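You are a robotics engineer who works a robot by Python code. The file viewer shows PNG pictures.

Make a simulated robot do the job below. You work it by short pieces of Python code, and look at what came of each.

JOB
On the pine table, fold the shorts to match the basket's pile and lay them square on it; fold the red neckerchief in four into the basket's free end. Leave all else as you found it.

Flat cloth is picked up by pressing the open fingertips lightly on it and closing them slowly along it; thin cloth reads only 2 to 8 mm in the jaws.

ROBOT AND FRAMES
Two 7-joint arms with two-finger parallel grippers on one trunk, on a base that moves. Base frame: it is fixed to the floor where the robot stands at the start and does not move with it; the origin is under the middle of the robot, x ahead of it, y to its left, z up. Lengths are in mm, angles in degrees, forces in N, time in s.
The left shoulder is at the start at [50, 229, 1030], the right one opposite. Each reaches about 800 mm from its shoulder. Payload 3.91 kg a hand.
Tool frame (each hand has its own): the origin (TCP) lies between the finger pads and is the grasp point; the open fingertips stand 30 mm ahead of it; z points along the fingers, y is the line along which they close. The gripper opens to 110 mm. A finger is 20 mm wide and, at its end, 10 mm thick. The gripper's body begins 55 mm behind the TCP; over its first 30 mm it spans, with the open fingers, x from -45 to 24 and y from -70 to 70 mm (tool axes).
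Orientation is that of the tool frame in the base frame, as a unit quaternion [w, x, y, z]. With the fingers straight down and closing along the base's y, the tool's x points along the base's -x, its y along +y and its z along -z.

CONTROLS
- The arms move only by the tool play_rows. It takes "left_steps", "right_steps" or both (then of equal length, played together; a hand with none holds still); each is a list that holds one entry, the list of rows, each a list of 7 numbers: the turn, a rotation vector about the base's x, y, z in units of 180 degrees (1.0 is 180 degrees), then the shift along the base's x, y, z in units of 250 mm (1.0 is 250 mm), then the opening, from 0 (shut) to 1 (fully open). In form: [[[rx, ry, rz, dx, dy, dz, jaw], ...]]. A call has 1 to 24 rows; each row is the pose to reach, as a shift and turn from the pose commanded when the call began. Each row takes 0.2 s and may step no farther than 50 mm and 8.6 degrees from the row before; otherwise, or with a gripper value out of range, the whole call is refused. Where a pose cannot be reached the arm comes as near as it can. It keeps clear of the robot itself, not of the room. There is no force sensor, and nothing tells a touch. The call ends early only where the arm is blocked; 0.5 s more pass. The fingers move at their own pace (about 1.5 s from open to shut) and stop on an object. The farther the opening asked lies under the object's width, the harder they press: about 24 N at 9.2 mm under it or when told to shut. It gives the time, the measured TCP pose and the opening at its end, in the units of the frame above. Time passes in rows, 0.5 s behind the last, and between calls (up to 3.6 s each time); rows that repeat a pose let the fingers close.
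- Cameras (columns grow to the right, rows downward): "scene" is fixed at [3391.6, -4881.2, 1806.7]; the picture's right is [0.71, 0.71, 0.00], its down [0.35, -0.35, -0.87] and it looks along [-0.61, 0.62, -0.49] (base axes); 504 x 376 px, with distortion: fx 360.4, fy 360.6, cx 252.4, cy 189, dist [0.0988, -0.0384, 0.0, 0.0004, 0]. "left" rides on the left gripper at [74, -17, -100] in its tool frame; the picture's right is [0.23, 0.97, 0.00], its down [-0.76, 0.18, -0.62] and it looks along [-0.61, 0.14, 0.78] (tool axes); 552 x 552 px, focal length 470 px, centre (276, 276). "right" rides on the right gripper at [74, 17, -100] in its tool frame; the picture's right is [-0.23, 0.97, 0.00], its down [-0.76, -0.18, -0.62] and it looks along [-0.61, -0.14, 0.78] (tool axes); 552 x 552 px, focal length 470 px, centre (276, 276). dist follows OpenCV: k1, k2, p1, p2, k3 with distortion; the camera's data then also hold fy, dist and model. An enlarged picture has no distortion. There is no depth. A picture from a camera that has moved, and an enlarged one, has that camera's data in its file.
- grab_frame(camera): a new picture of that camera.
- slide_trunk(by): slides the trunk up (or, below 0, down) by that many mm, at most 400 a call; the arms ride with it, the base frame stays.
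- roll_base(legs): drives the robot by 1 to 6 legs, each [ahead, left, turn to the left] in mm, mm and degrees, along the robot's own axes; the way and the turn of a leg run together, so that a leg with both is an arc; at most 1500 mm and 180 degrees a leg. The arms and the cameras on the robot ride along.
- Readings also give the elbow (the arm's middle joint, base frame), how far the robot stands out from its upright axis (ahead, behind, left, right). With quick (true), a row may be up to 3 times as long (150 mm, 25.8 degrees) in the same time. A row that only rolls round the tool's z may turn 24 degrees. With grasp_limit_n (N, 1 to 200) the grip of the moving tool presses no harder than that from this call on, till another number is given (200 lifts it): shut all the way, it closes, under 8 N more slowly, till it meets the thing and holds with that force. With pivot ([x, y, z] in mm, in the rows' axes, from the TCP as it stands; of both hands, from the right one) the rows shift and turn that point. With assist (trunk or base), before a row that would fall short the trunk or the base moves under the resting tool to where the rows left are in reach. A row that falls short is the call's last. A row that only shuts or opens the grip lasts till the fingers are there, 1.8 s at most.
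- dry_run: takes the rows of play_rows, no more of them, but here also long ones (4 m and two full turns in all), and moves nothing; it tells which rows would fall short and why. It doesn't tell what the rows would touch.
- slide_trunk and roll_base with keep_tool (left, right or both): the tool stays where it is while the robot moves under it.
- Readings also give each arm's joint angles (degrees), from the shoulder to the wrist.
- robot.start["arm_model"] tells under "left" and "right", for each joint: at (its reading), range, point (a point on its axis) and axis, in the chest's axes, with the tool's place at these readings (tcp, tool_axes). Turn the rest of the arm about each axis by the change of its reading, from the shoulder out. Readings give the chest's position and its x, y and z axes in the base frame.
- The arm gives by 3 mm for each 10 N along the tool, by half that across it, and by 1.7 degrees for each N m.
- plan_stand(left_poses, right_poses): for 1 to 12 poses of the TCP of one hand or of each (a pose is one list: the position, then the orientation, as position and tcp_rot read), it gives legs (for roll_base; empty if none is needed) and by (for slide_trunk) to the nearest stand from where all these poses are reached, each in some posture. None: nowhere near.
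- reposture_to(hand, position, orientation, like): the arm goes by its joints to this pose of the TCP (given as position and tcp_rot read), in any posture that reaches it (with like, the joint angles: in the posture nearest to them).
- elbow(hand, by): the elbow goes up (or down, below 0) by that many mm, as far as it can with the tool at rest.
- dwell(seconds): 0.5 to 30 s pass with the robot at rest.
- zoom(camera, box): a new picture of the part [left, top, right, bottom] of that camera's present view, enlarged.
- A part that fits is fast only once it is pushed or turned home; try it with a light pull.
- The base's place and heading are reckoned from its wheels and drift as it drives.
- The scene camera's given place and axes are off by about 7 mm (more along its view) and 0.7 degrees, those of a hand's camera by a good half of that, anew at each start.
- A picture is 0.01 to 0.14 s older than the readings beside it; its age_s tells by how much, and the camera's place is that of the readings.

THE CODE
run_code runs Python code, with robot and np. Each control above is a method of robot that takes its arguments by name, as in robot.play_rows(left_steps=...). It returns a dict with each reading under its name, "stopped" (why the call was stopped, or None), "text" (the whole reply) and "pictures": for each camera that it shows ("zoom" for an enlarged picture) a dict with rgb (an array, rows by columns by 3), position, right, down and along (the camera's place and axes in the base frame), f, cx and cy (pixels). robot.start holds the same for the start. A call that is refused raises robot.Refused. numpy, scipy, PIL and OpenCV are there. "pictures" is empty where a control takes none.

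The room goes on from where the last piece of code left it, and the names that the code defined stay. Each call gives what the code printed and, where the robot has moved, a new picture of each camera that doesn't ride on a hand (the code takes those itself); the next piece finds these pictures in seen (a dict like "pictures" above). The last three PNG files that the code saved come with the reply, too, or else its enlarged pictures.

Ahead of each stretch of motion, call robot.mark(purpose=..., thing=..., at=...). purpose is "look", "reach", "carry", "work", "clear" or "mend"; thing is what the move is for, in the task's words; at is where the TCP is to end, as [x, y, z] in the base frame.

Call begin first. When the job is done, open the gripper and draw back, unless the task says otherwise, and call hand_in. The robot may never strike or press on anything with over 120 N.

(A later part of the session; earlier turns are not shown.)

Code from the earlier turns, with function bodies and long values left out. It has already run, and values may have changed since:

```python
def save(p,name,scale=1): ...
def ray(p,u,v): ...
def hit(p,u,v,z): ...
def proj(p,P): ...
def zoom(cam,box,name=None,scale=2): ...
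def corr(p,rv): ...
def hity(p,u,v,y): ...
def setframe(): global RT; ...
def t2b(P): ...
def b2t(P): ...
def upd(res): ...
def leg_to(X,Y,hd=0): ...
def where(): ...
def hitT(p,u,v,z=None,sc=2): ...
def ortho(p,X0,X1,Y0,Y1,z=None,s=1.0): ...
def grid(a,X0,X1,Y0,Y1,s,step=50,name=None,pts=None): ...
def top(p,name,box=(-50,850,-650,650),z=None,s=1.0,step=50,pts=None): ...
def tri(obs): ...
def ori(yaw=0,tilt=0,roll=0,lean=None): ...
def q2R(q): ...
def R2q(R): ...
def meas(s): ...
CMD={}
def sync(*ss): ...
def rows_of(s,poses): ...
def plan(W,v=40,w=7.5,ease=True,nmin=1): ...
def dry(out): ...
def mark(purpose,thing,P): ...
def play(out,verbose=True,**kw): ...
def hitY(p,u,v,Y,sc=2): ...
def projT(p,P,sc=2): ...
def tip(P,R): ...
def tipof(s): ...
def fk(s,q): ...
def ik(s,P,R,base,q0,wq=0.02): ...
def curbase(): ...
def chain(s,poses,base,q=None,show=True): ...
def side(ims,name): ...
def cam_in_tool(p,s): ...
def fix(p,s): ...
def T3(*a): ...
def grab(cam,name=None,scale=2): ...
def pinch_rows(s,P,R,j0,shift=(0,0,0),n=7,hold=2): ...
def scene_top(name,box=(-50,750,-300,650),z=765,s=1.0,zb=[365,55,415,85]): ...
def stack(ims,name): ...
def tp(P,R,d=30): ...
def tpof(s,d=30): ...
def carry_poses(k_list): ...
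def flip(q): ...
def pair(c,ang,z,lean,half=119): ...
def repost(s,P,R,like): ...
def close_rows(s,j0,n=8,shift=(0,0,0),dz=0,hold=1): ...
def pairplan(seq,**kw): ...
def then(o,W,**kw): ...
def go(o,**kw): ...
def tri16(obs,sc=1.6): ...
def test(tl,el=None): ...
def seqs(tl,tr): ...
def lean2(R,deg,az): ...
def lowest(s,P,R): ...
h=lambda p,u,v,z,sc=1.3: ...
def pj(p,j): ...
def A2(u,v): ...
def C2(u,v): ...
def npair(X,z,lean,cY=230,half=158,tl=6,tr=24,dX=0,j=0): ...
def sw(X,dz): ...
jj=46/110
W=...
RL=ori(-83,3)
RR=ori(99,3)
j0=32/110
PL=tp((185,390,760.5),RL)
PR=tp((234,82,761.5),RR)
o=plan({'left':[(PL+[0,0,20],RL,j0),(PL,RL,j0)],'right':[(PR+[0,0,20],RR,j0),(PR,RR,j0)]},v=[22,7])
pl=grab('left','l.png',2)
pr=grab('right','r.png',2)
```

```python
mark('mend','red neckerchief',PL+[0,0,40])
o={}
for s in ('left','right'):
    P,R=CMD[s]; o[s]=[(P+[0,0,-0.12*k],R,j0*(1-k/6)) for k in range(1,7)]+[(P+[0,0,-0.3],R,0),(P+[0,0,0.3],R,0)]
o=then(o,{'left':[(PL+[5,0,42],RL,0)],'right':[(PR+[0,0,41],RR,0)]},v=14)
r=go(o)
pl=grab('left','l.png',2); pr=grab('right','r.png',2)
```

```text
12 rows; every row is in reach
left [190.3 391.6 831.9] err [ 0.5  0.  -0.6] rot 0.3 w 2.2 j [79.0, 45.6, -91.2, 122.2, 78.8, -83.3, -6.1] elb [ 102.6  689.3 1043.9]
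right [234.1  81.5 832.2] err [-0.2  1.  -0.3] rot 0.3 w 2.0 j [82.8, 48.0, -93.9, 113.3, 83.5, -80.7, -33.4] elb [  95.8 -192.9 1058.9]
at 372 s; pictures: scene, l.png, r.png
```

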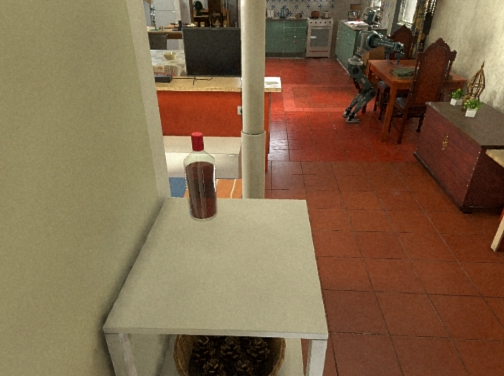

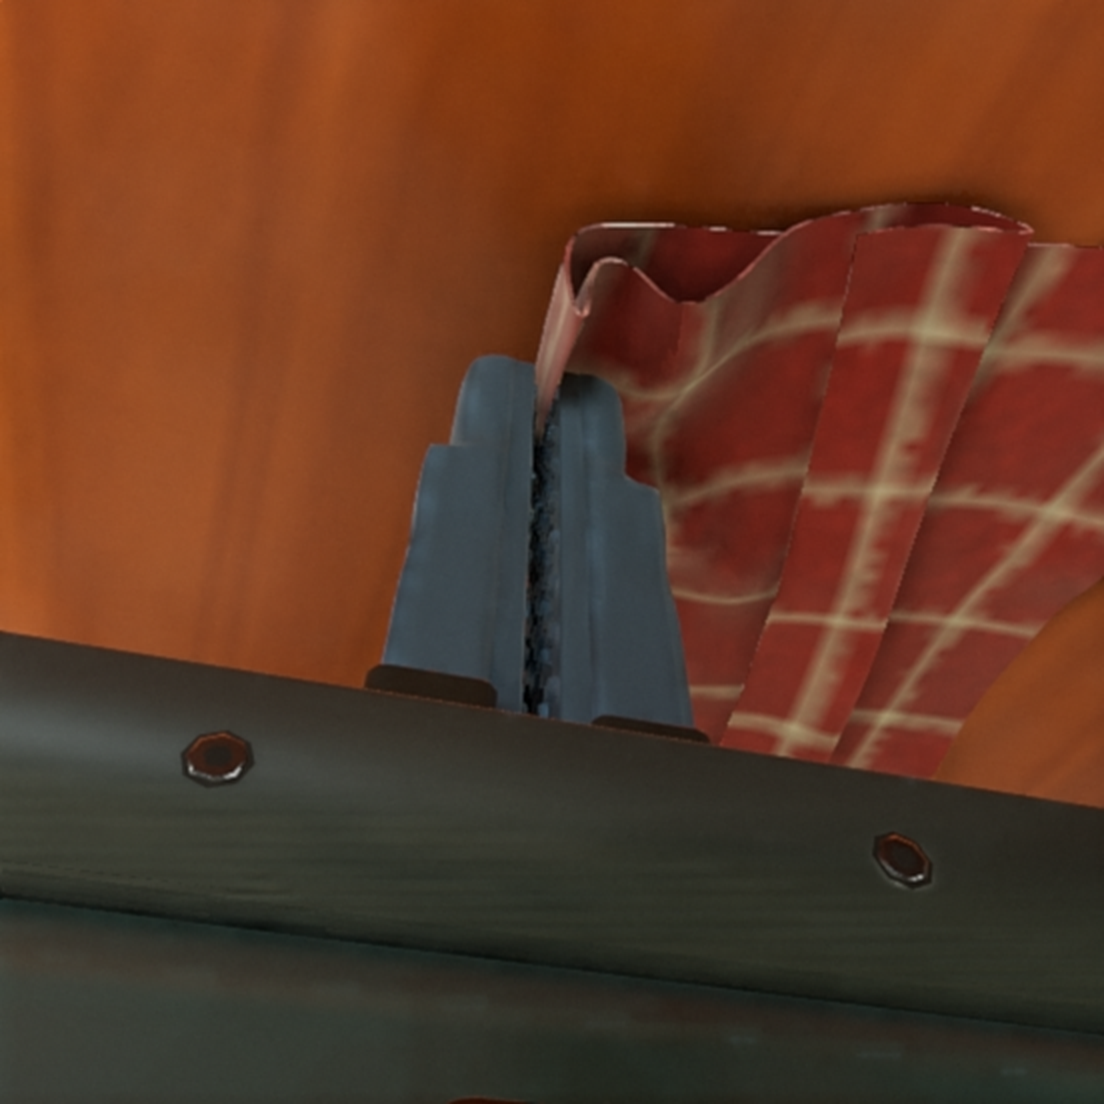

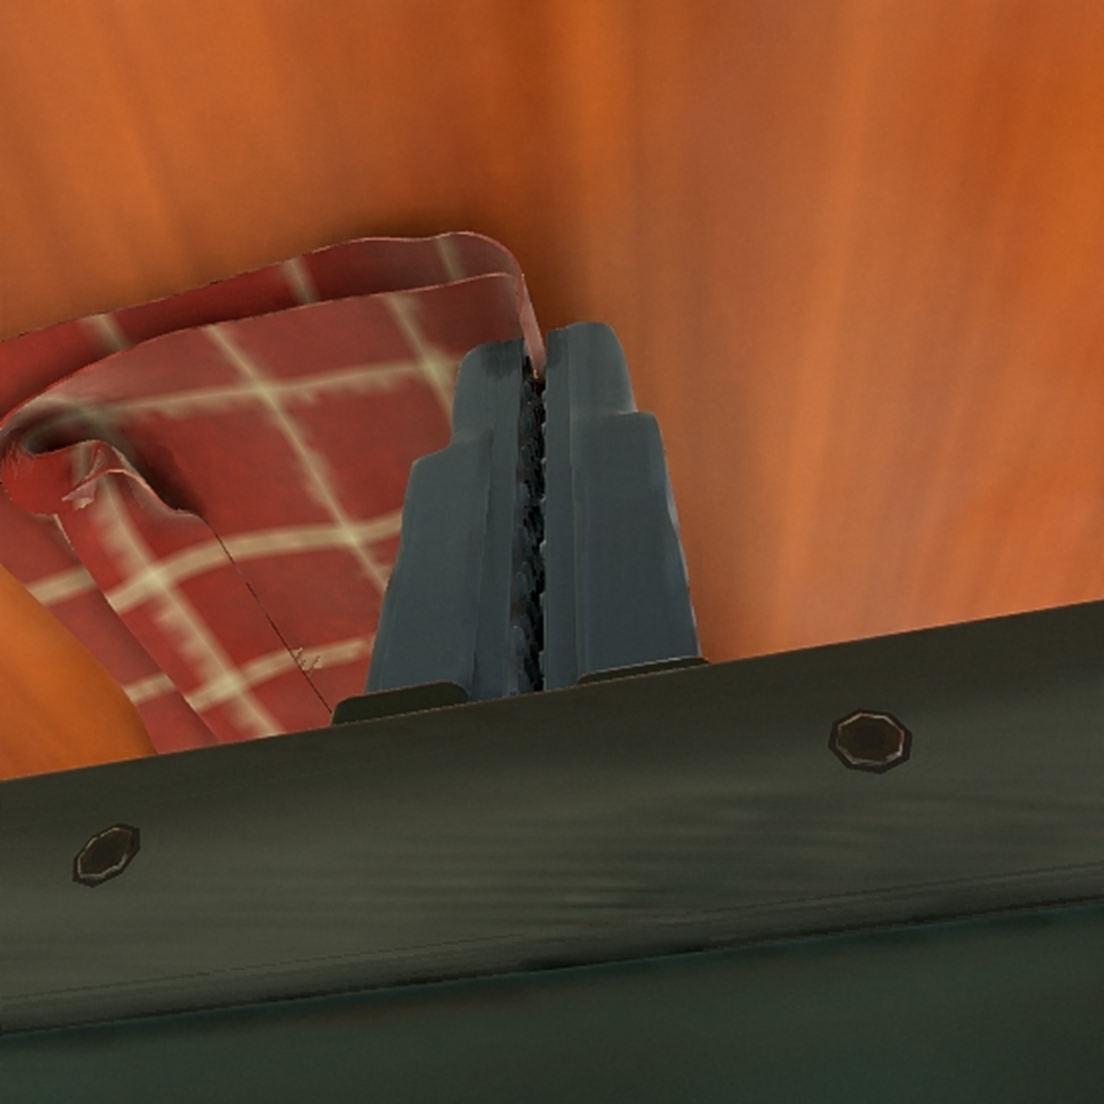

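```python
print(np.linalg.norm(tpof('left')-tpof('right')))
def fp(X,z,lean,cY=236,dX=0,j=0,half=156): return npair(X,z,lean,cY=cY,half=half,tl=3,tr=3,dX=dX,j=j)
seq=[fp(245,880,3,dX=-10,half=155.5),fp(300,950,8),fp(375,965,14)]
o=pairplan(seq,v=[24,24,20]); mark('mend','red neckerchief',seq[-1][0][0]); r=go(o)
pl=grab('left','l.png',2); pr=grab('right','r.png',2)
z=zoom('scene',[385,38,435,76],'z.png',2)
```

```text
309.8395622101488
13 rows; every row is in reach
left [367.8 393.3 993.6] err [ 0.1 -0.3 -0.5] rot 0.2 w 2.2 j [96.6, 33.6, -83.1, 89.2, 85.5, -90.3, -35.1] elb [ 142.3  636.9 1121. ]
right [367.4  79.7 993.5] err [-0.4  1.2 -0.6] rot 0.2 w 2.0 j [98.8, 38.6, -86.4, 90.7, 87.7, -88.2, -38.2] elb [ 126.5 -154.2 1128. ]
at 377 s; pictures: scene, l.png, r.png, z.png
```

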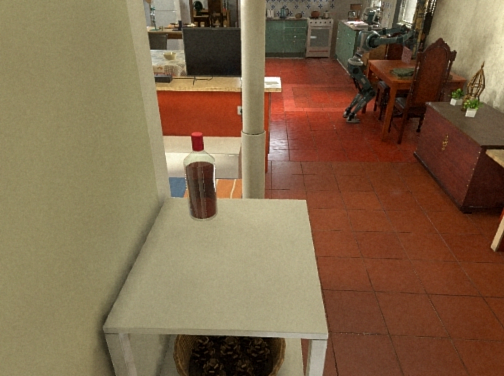

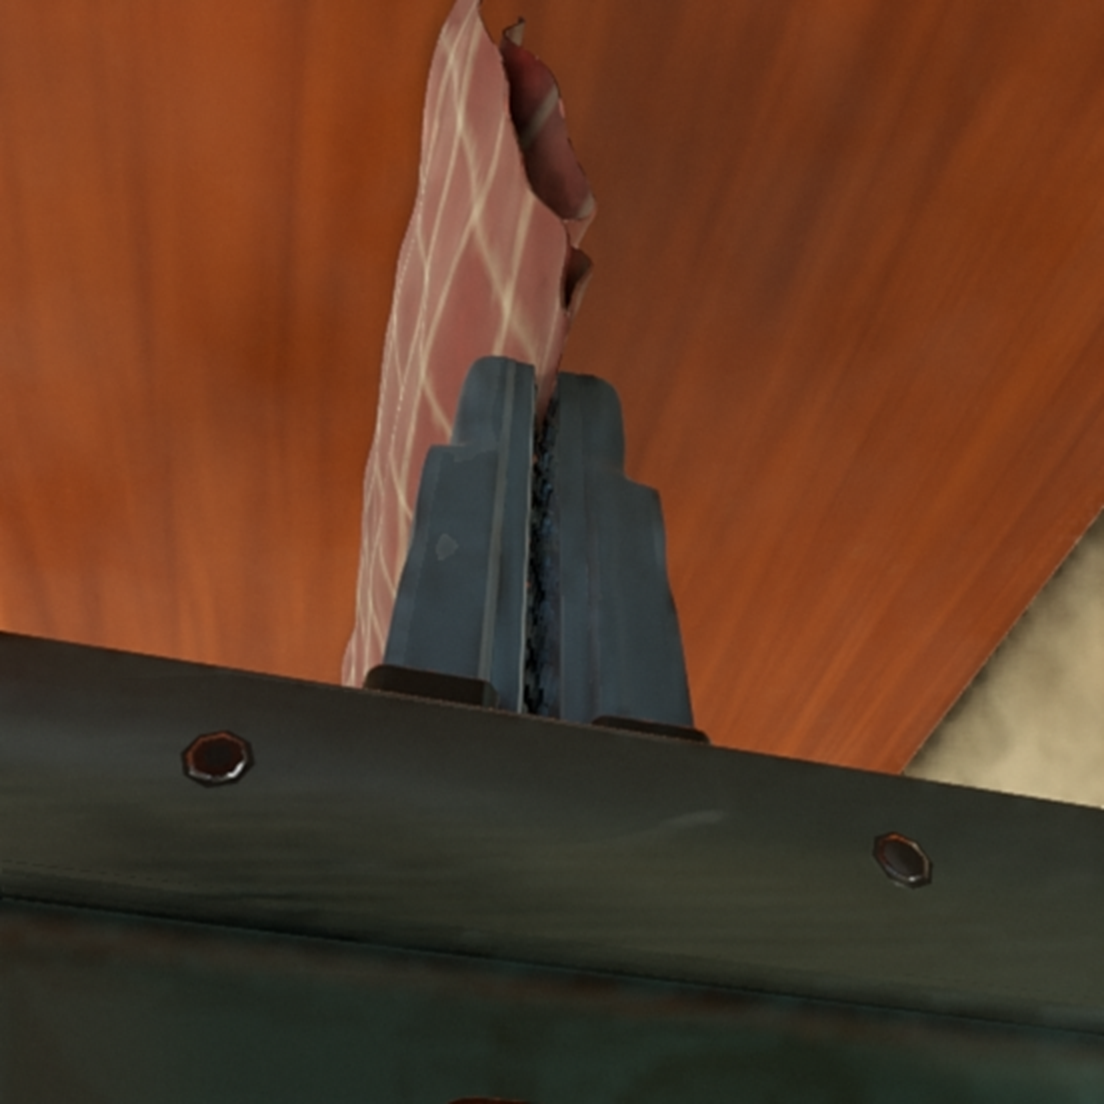

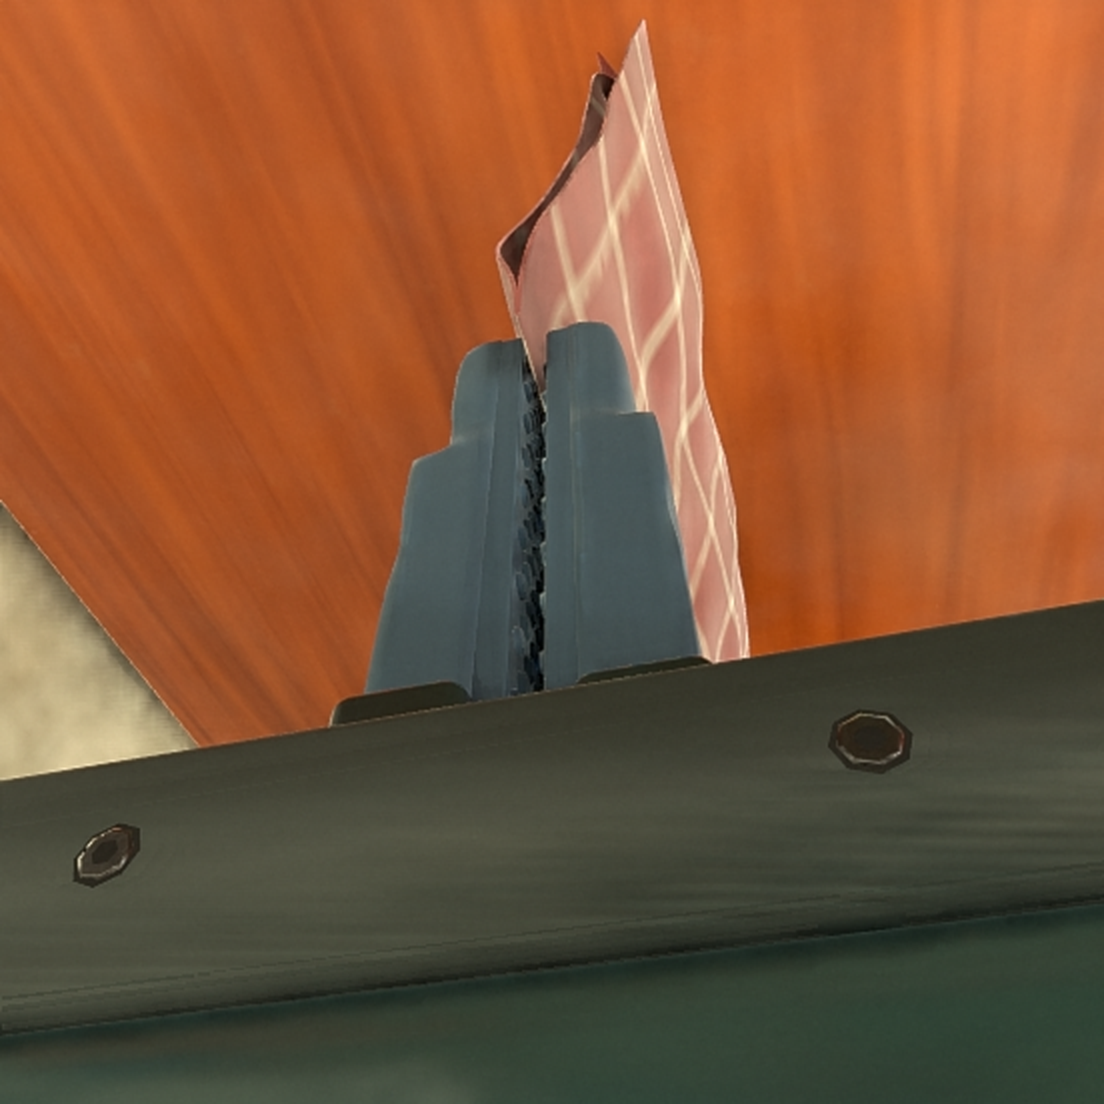

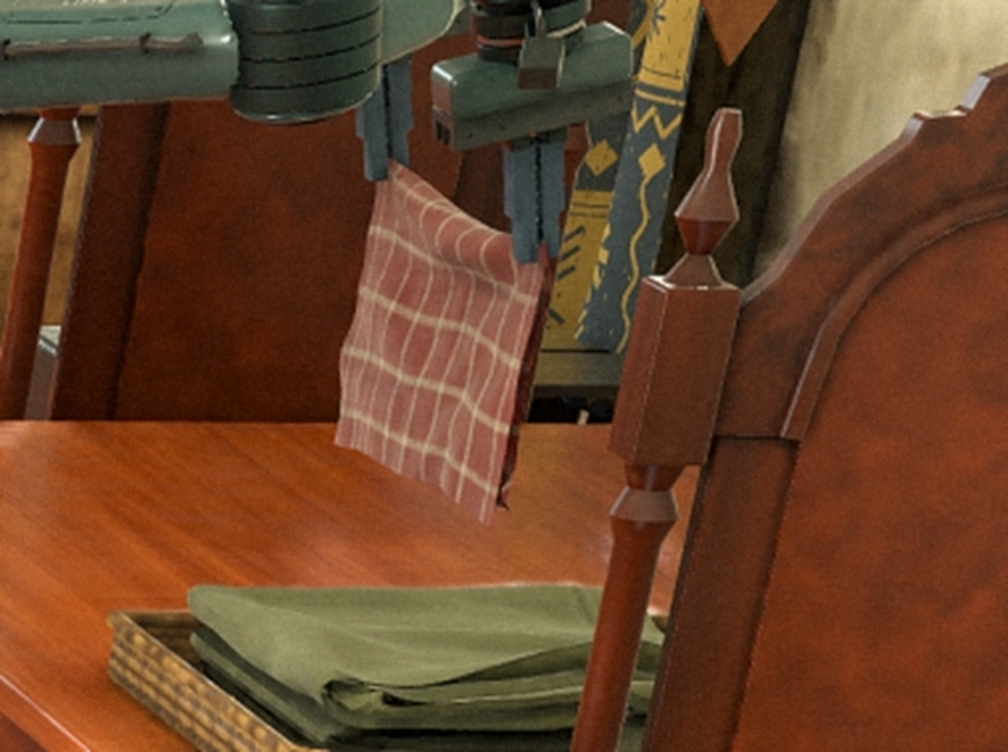

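```python
za=zoom('right',[240,0,360,120],'za.png',2); zb=zoom('left',[200,0,340,140],'zb.png',2)
zc=zoom('scene',[400,50,418,66],'zc.png',2)
print(hitY(pr,643,20,60),hitY(pr,600,52,60),hitY(pl,520,18,412))
```

```text
[375.7  60.  849.6] [382.   60.  868.5] [400.7 412.  807.2]
at 377 s; pictures: za.png, zb.png, zc.png
```

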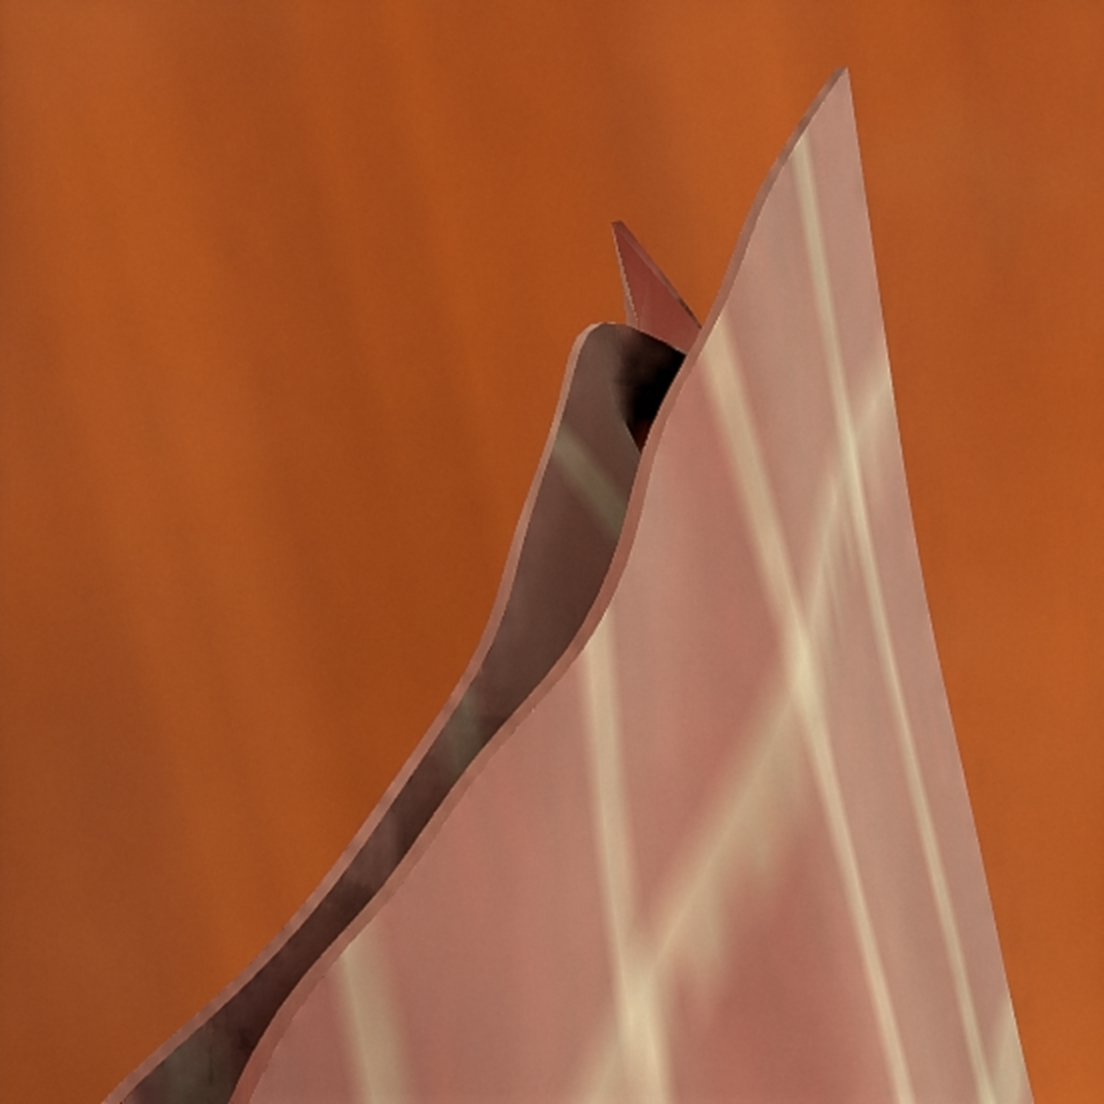

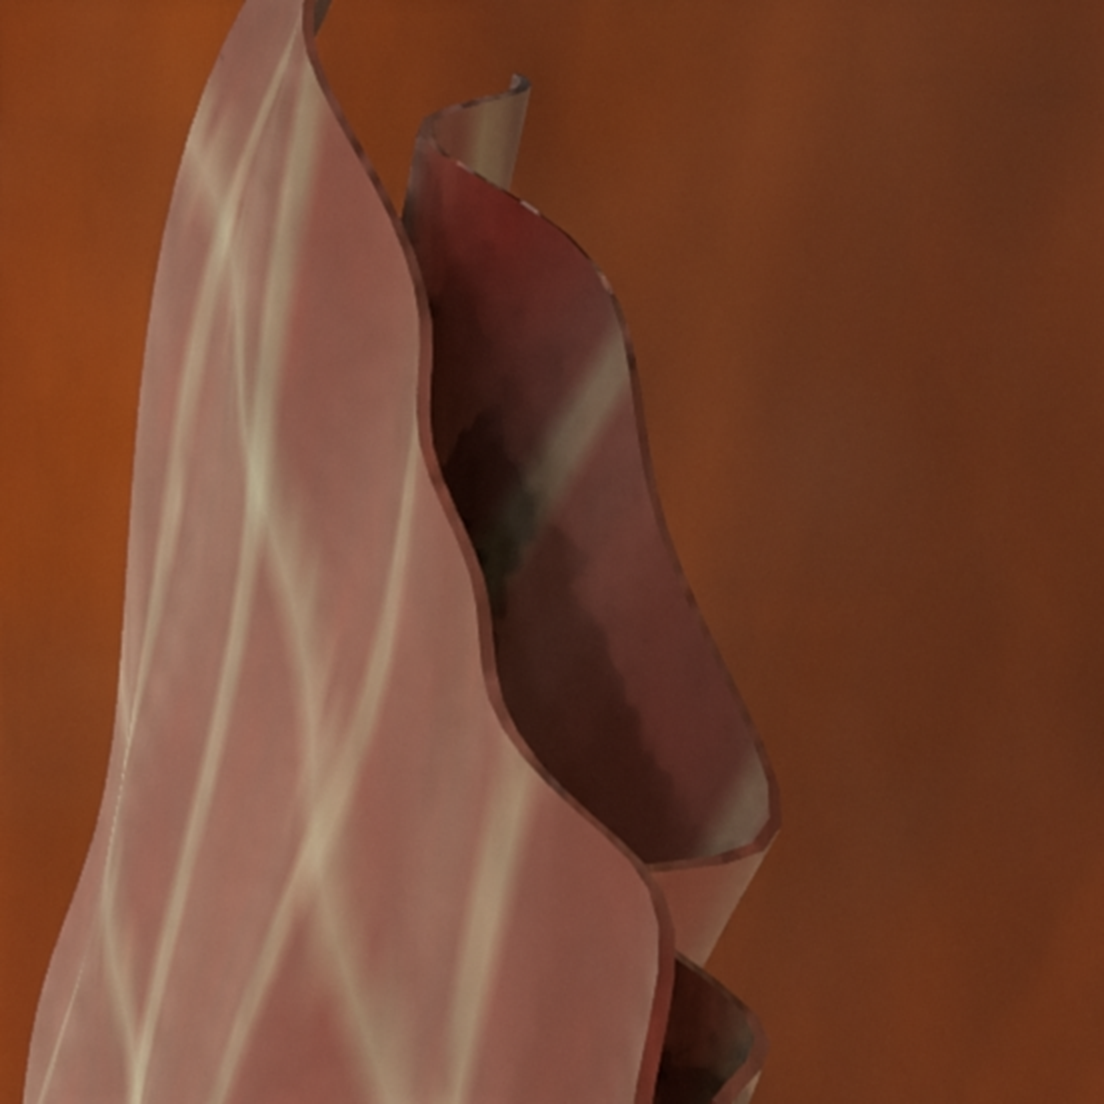

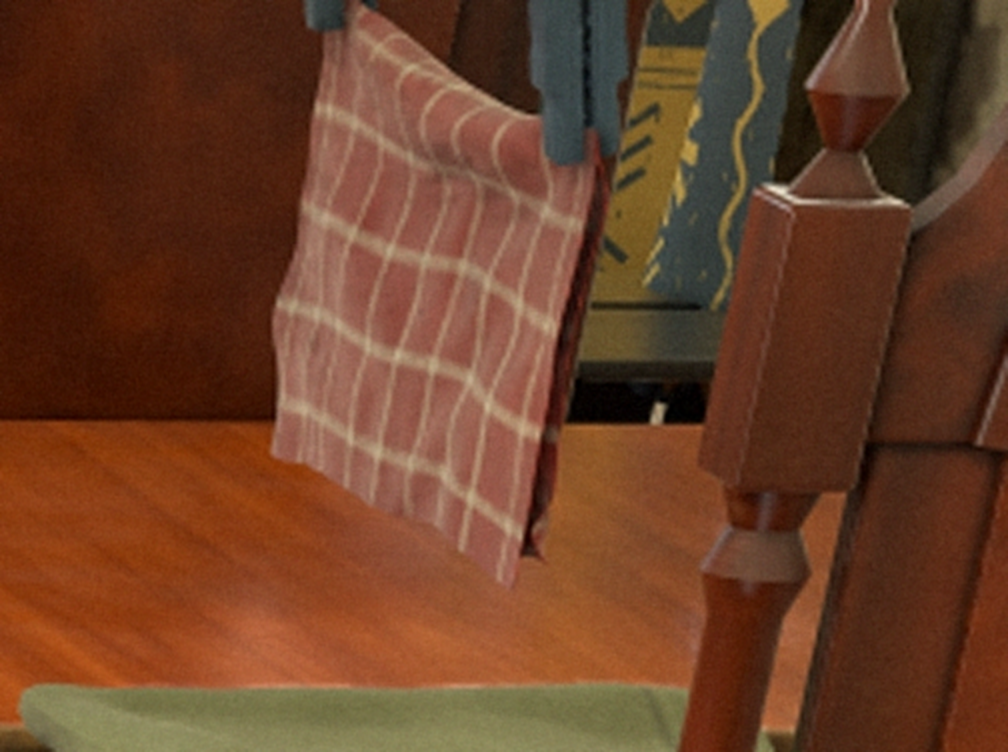

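```python
seq=[fp(420,958,18),fp(432,942,20),fp(408,920,22),fp(335,872,28),fp(272,815,36),fp(238,785,40)]
o=pairplan(seq,v=[24,12,18,24,22,14])
o2={s:o[s]+[(o[s][-1][0]+[0,0,0.3*k],o[s][-1][1],0.075*k) for k in (1,2,3)] for s in o}
RL=ori(-135,6); RR=ori(45,6)
a=fp(220,792,36,j=0.23); c=fp(205,825,22,j=0.3)
W={'left':[a[0],c[0],(np.array([365,365,975.]),RL,0.85)],'right':[a[1],c[1],(np.array([205,125,975.]),RR,0.85)]}
o3=then(o2,W,v=[10,18,38])
b=curbase()
for i,s in enumerate(W): chain(s,[p[i] for p in seq]+W[s],b)
d=dry(o3)
```

```text
left [410.7 393.6 986.5] q [ 96.  31. -84.  81.  81. -86. -40.] err 0.0 0.0 elb [ 152.3  622.6 1117. ]
left [421.8 393.6 970.2] q [ 94.  30. -85.  81.  79. -82. -40.] err 0.0 0.0 elb [ 153.5  621.5 1108.9]
left [396.8 393.6 947.8] q [ 92.  35. -86.  91.  75. -80. -33.] err 0.0 0.0 elb [ 143.4  641.3 1097.9]
left [320.9 393.6 898.5] q [ 86.  43. -89. 114.  61. -78. -17.] err 0.0 0.0 elb [ 115.2  680.6 1070.8]
left [254.4 393.6 839.2] q [ 76.  48. -96. 130.  36. -79.  -1.] err 0.0 0.0 elb [  93.   697.7 1029.8]
left [218.7 393.6 807.9] q [  69.   48. -101.  135.   20.  -81.    6.] err 0.0 0.0 elb [  82.3  699.6 1003.8]
left [202.4 393.6 816.2] q [ 70.  49. -99. 138.  27. -83.   5.] err 0.0 0.0 elb [  82.7  701.4 1009.8]
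left [193.8 393.6 852.8] q [ 77.  49. -91. 136.  55. -85.  -2.] err 0.0 0.0 elb [  90.4  702.3 1038.3]
left [365. 365. 975.] q [  89.   22.  -73.   71.   90. -105.  -85.] err 0.0 0.0 elb [ 170.9  581.9 1086.8]
right [410.7  78.4 986.5] q [ 98.  35. -87.  83.  84. -84. -43.] err 0.0 0.0 elb [ 138.  -138.1 1123.8]
right [421.8  78.4 970.2] q [ 96.  35. -88.  82.  81. -80. -43.] err 0.0 0.0 elb [ 139.7 -136.9 1115.8]
right [396.8  78.4 947.8] q [ 94.  39. -89.  92.  77. -78. -37.] err 0.0 0.0 elb [ 127.4 -156.8 1105.6]
right [320.9  78.4 898.5] q [ 88.  49. -92. 115.  62. -74. -20.] err 0.0 0.0 elb [  92.7 -197.7 1080.1]
right [254.4  78.4 839.2] q [ 77.  55. -97. 132.  36. -74.  -5.] err 0.0 0.0 elb [  64.8 -217.7 1041.9]
right [218.7  78.4 807.9] q [  70.   56. -102.  137.   20.  -75.    3.] err 0.0 0.0 elb [  52.  -221.7 1018.1]
right [202.4  78.4 816.2] q [  71.   57. -101.  139.   26.  -77.    2.] err 0.0 0.0 elb [  50.8 -224.4 1024.9]
right [193.8  78.4 852.8] q [ 80.  57. -93. 138.  56. -80.  -7.] err 0.0 0.0 elb [  58.5 -224.3 1053. ]
right [205. 125. 975.] q [ 95.  43. -80. 121.  96. -95.  33.] err 0.0 0.0 elb [ 113.2 -174.5 1110.4]
33 rows; every row is in reach
at 377 s; pictures: scene
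```

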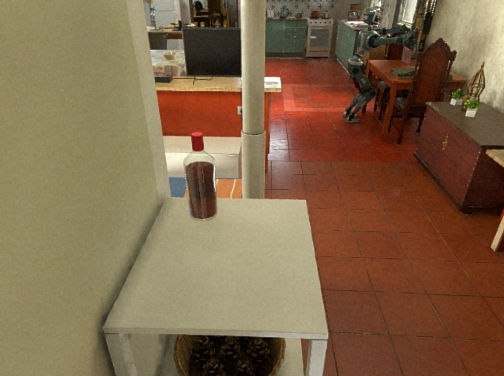

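```python
mark('work','red neckerchief',seq[-1][0][0])
r=go(o)
pl=grab('left','l.png',2); pr=grab('right','r.png',2)
z=zoom('scene',[385,55,425,82],'z.png',2)
```

```text
18 rows; every row is in reach
left [219.1 393.4 807.3] err [ 0.3 -0.1 -0.6] rot 0.2 w 2.2 j [71.0, 47.6, -103.2, 134.8, 20.8, -80.5, 6.8] elb [  84.6  698.3 1012.1]
right [218.5  79.  807.3] err [-0.2  0.6 -0.6] rot 0.3 w 2.0 j [71.5, 55.5, -104.4, 136.5, 19.4, -75.0, 4.5] elb [  56.1 -220.9 1022.9]
at 381 s; pictures: scene, l.png, r.png, z.png
```

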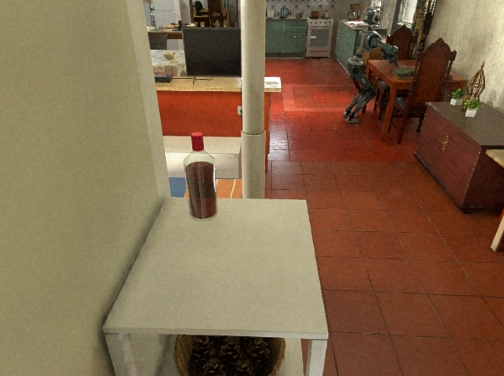

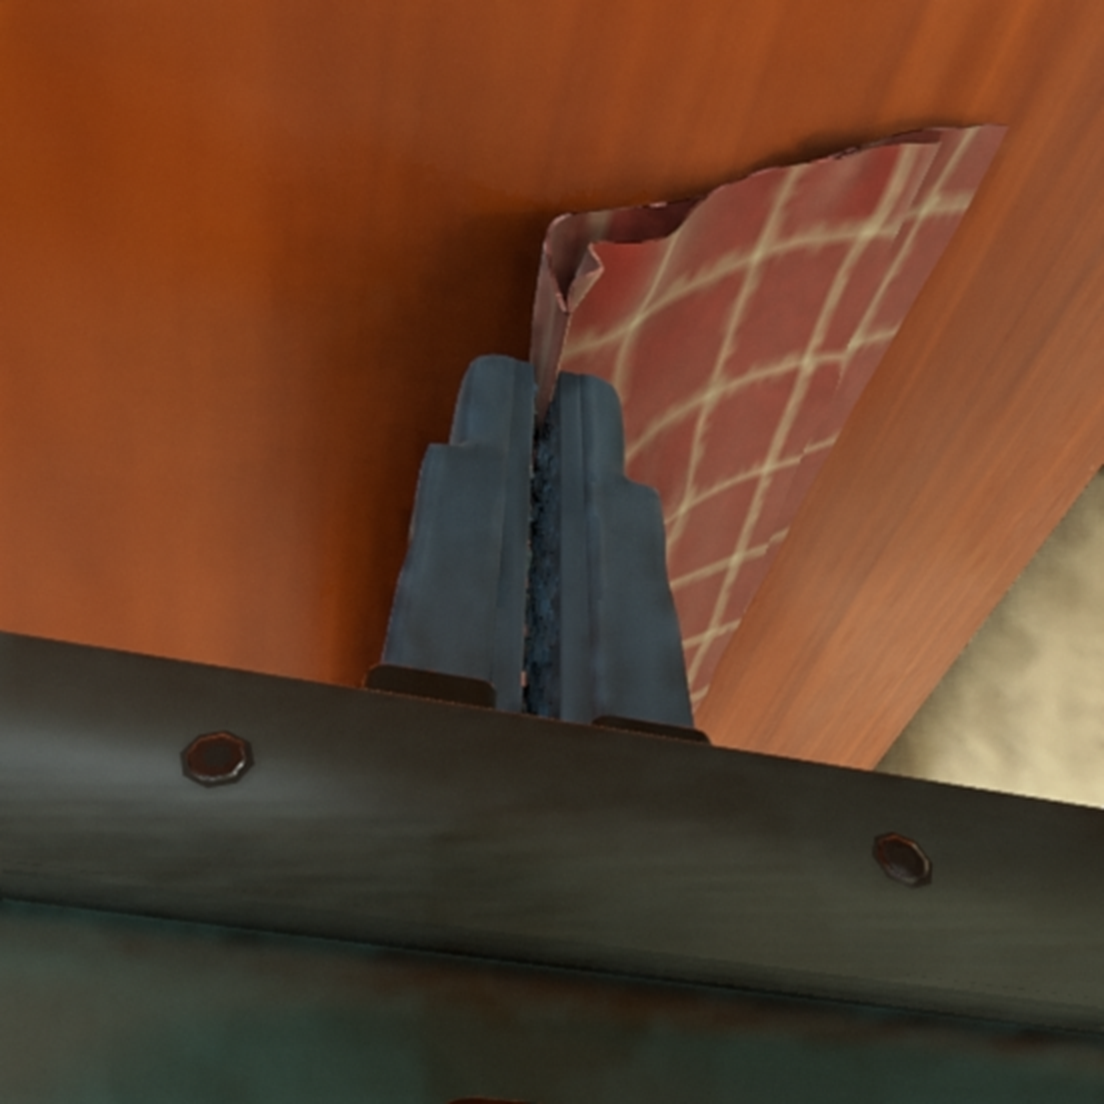

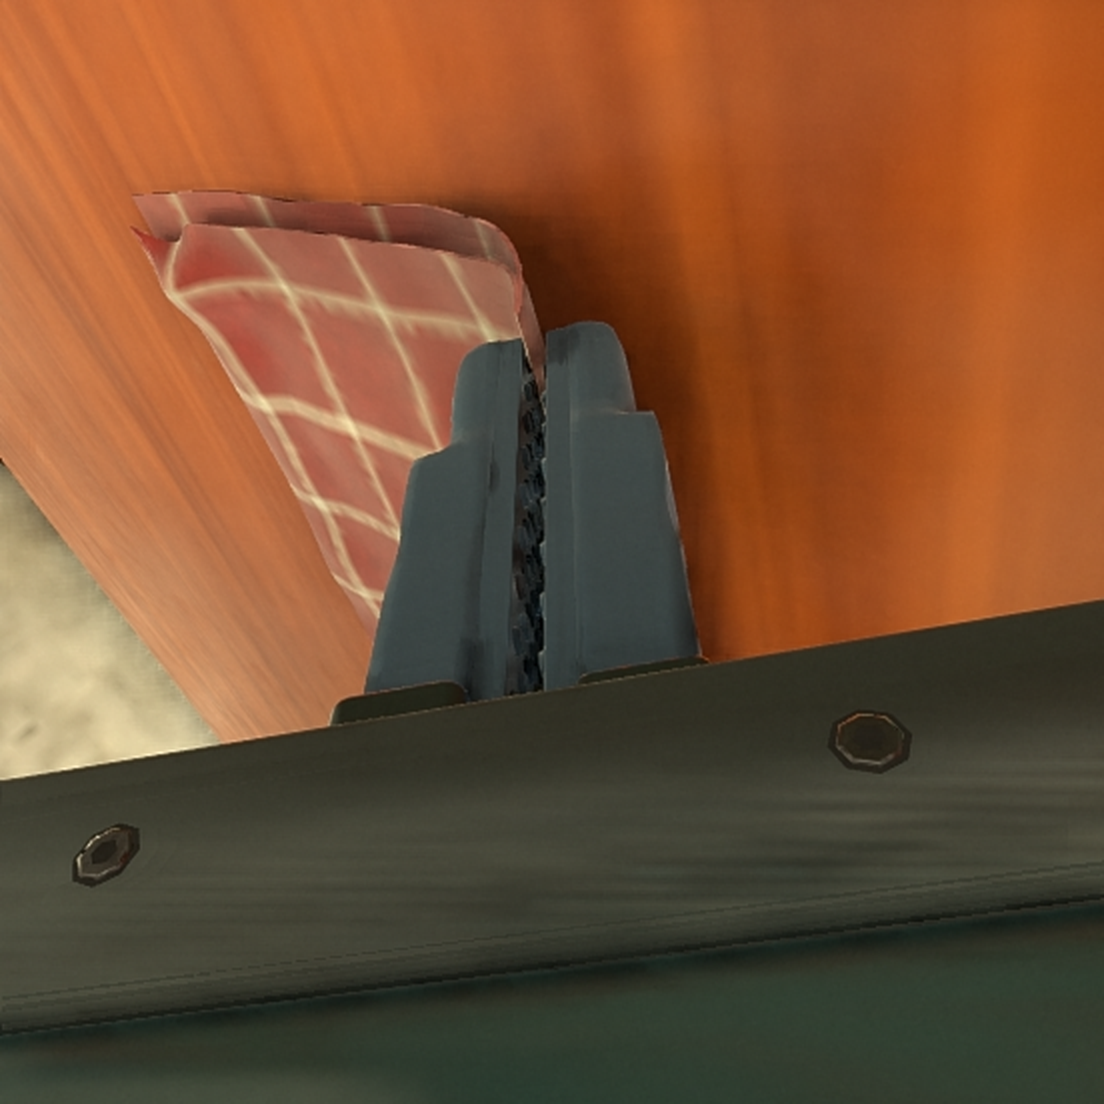

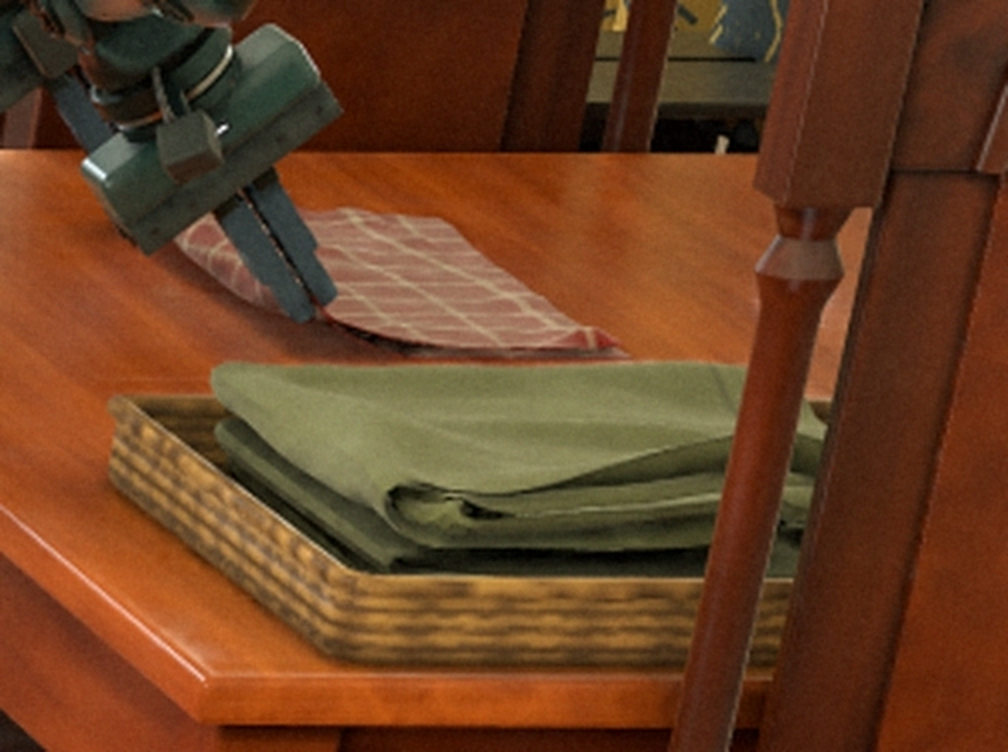

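```python
for n,(u,v,zz) in dict(D=(1005,125,764),L9=(970,127,764),A=(938,143,770),topL1=(905,146,770),topL2=(795,168,768),Ain=(900,232,769),Din=(965,205,764),Ain2=(845,365,768),Din2=(897,333,764),Ain3=(803,455,768),Din3=(835,440,764)).items(): print('L',n,hitT(pl,u,v,zz))
za=zoom('left',[260,40,520,300],'za.png',2)
```

```text
L D [396.3 426.1 764. ]
L L9 [379. 426. 764.]
L A [355.5 425.3 770. ]
L topL1 [342.2 425.1 770. ]
L topL2 [308.9 421.  768. ]
L Ain [360.  403.9 769. ]
L Din [397.4 405.6 764. ]
L Ain2 [367.5 365.  768. ]
L Din2 [397.  367.6 764. ]
L Ain3 [369.2 334.1 768. ]
L Din3 [393.2 330.4 764. ]
at 381 s; pictures: za.png
```

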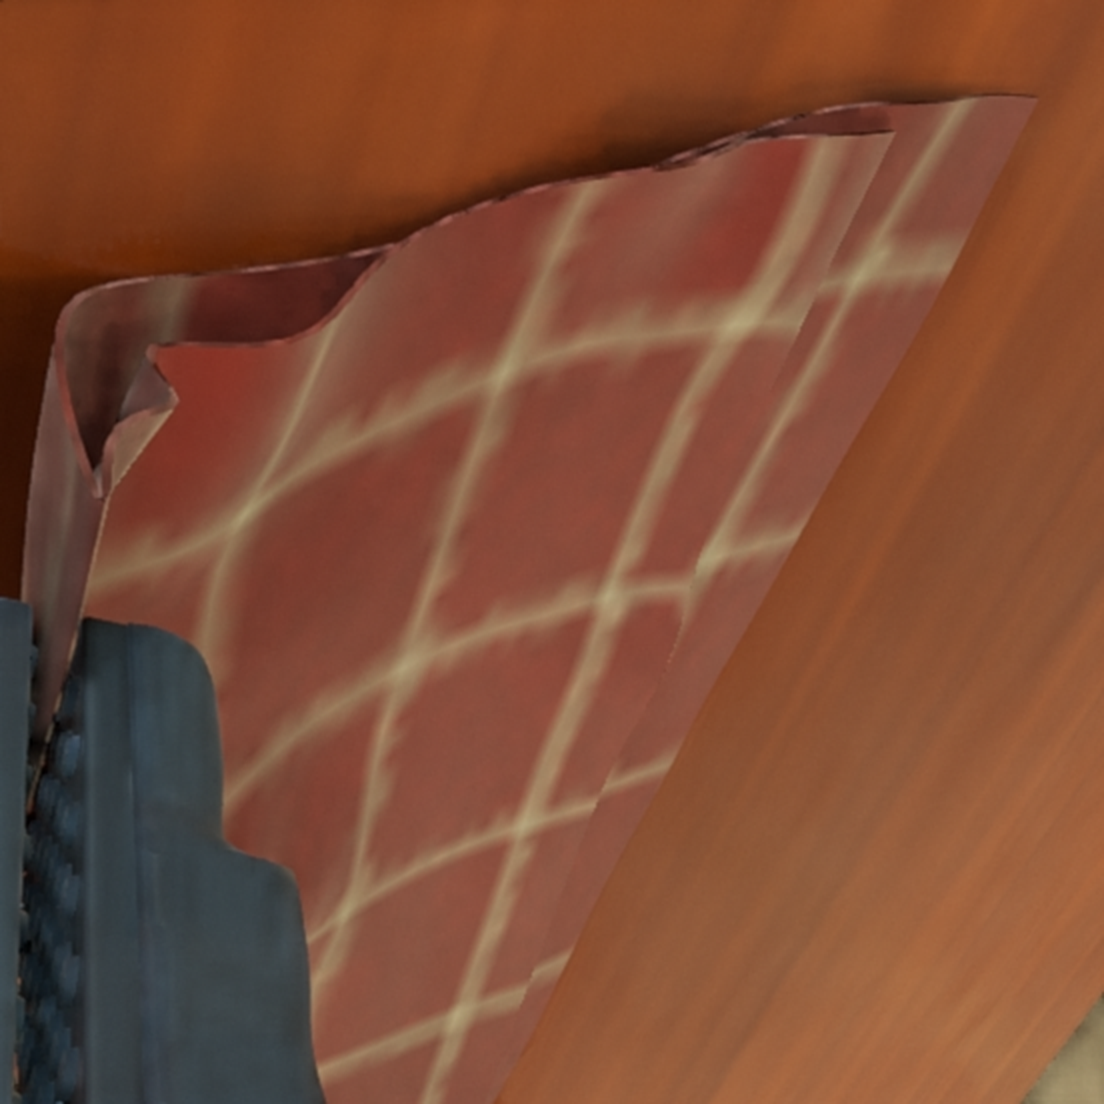

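```python
o={s:[(CMD[s][0]+[0,0,0.3*k],CMD[s][1],0.075*k) for k in (1,2,3)] for s in ('left','right')}
RL=ori(-120,2); RR=ori(45,6)
W={'left':[a[0],c[0],(np.array([335,400,960.]),RL,0.7)],'right':[a[1],c[1],(np.array([205,105,975.]),RR,0.85)]}
o=then(o,W,v=[10,18,38])
mark('clear','red neckerchief',W['left'][-1][0])
r=go(o)
pl=grab('left','l.png',2); pr=grab('right','r.png',2)
z=zoom('scene',[385,55,425,82],'z.png',2)
```

```text
15 rows; every row is in reach
left [335.  399.4 959.3] err [-0.  -0.6 -0.7] rot 0.4 w 77.0 j [93.7, 32.7, -84.5, 86.1, 94.4, -97.0, -66.4] elb [ 146.8  632.7 1107.9]
right [204.2 105.8 975.4] err [-0.8  0.8  0.4] rot 0.2 w 93.5 j [94.6, 47.2, -79.8, 122.2, 96.7, -94.4, 30.7] elb [  99.4 -190.6 1109.9]
at 385 s; pictures: scene, l.png, r.png, z.png
```

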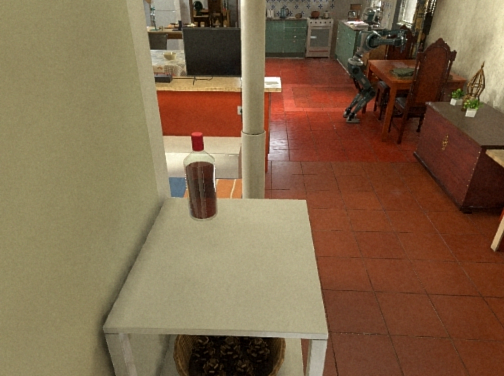

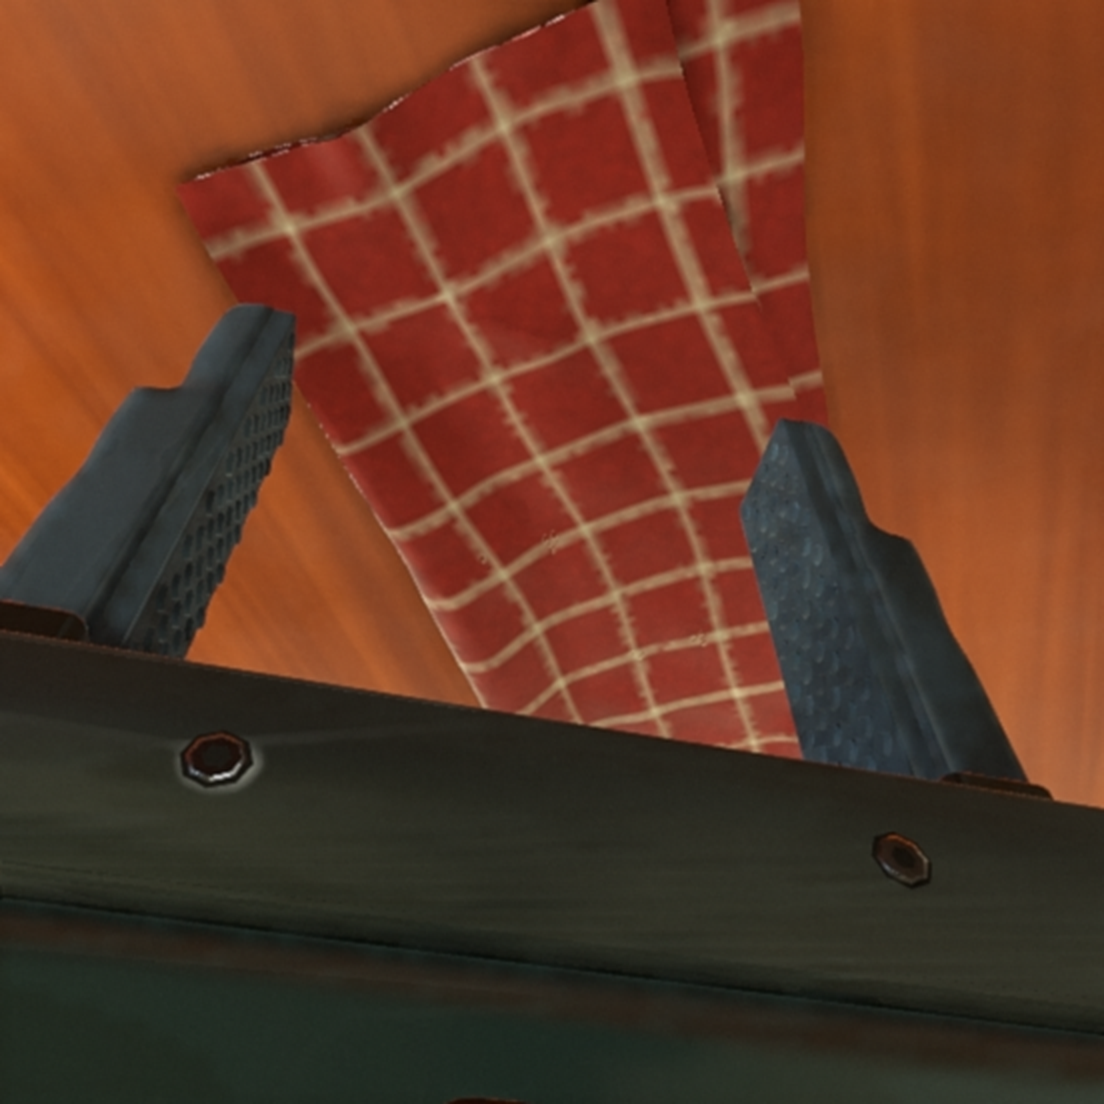

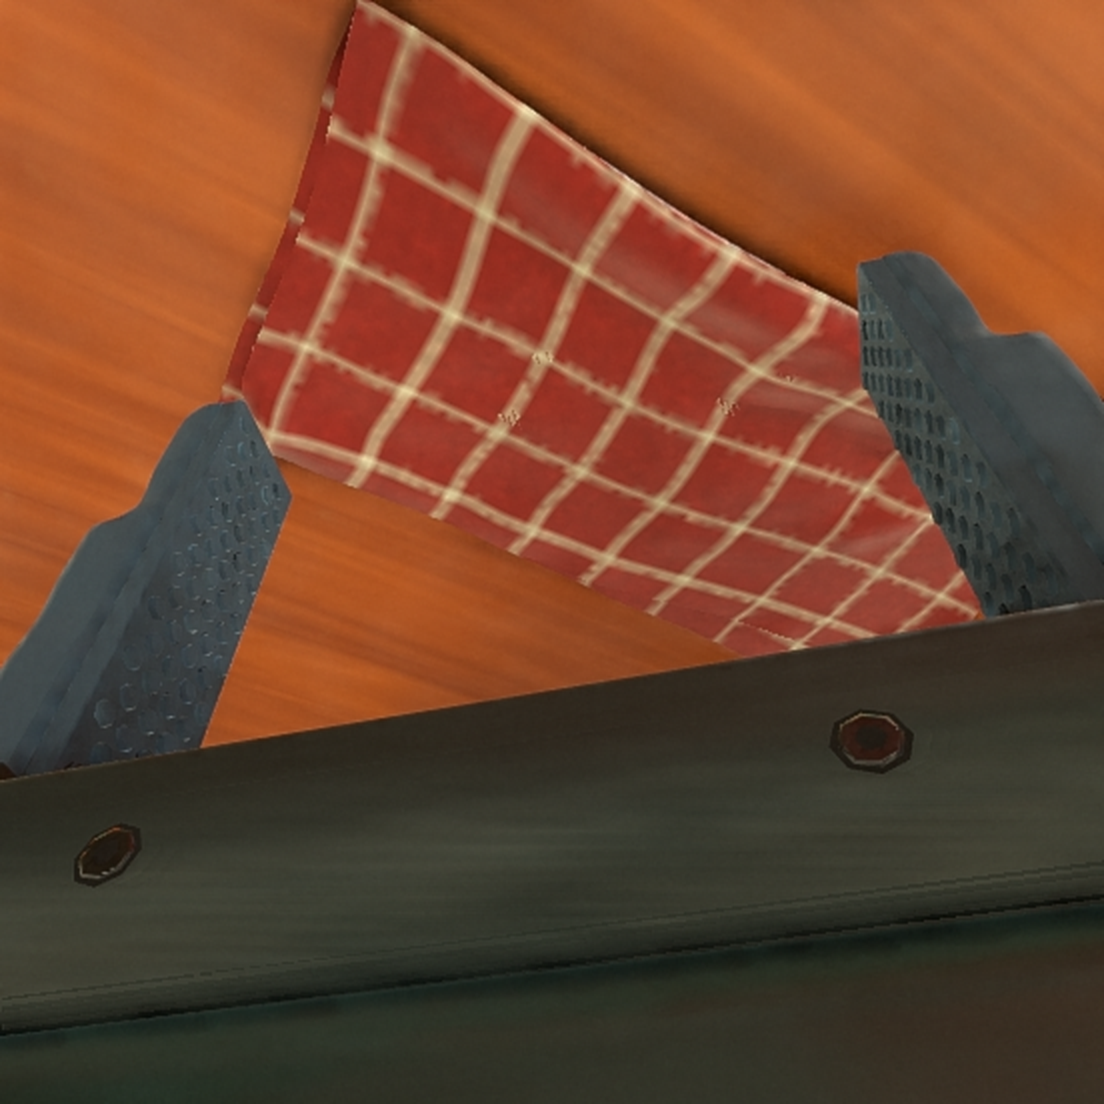

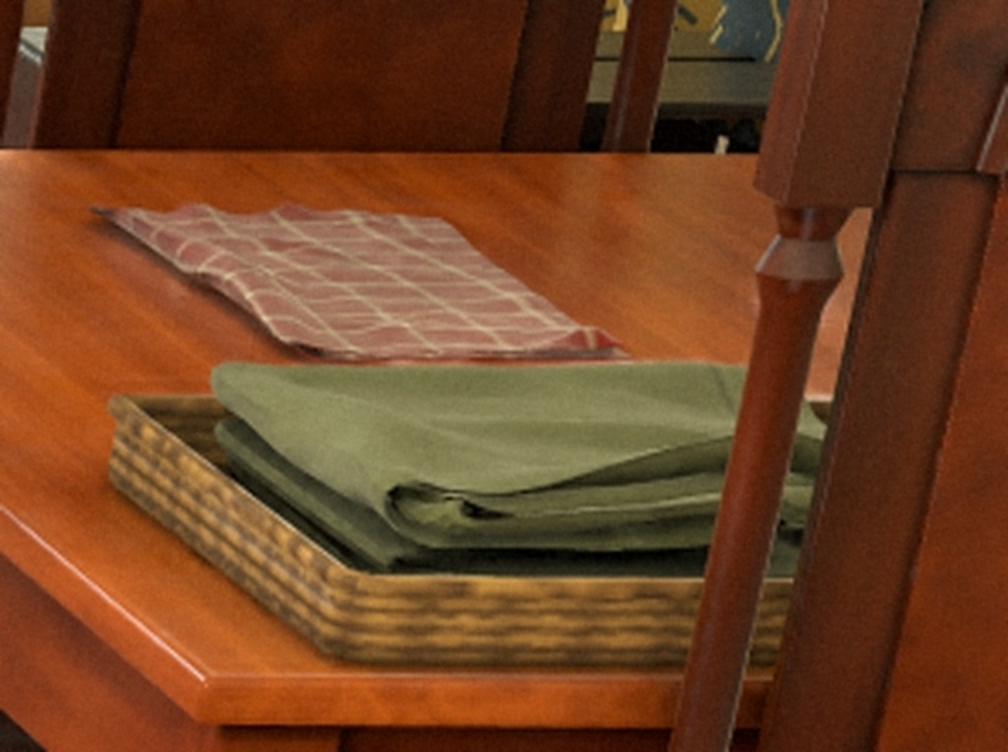

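```python
pl12,pr12=pl,pr
top(pl,'tl.png',box=(180,430,30,450),z=766,s=2.5,step=25)
top(pr,'tr.png',box=(180,430,30,450),z=766,s=2.5,step=25)
```

```text
at 385 s; pictures: tl.png, tr.png
```

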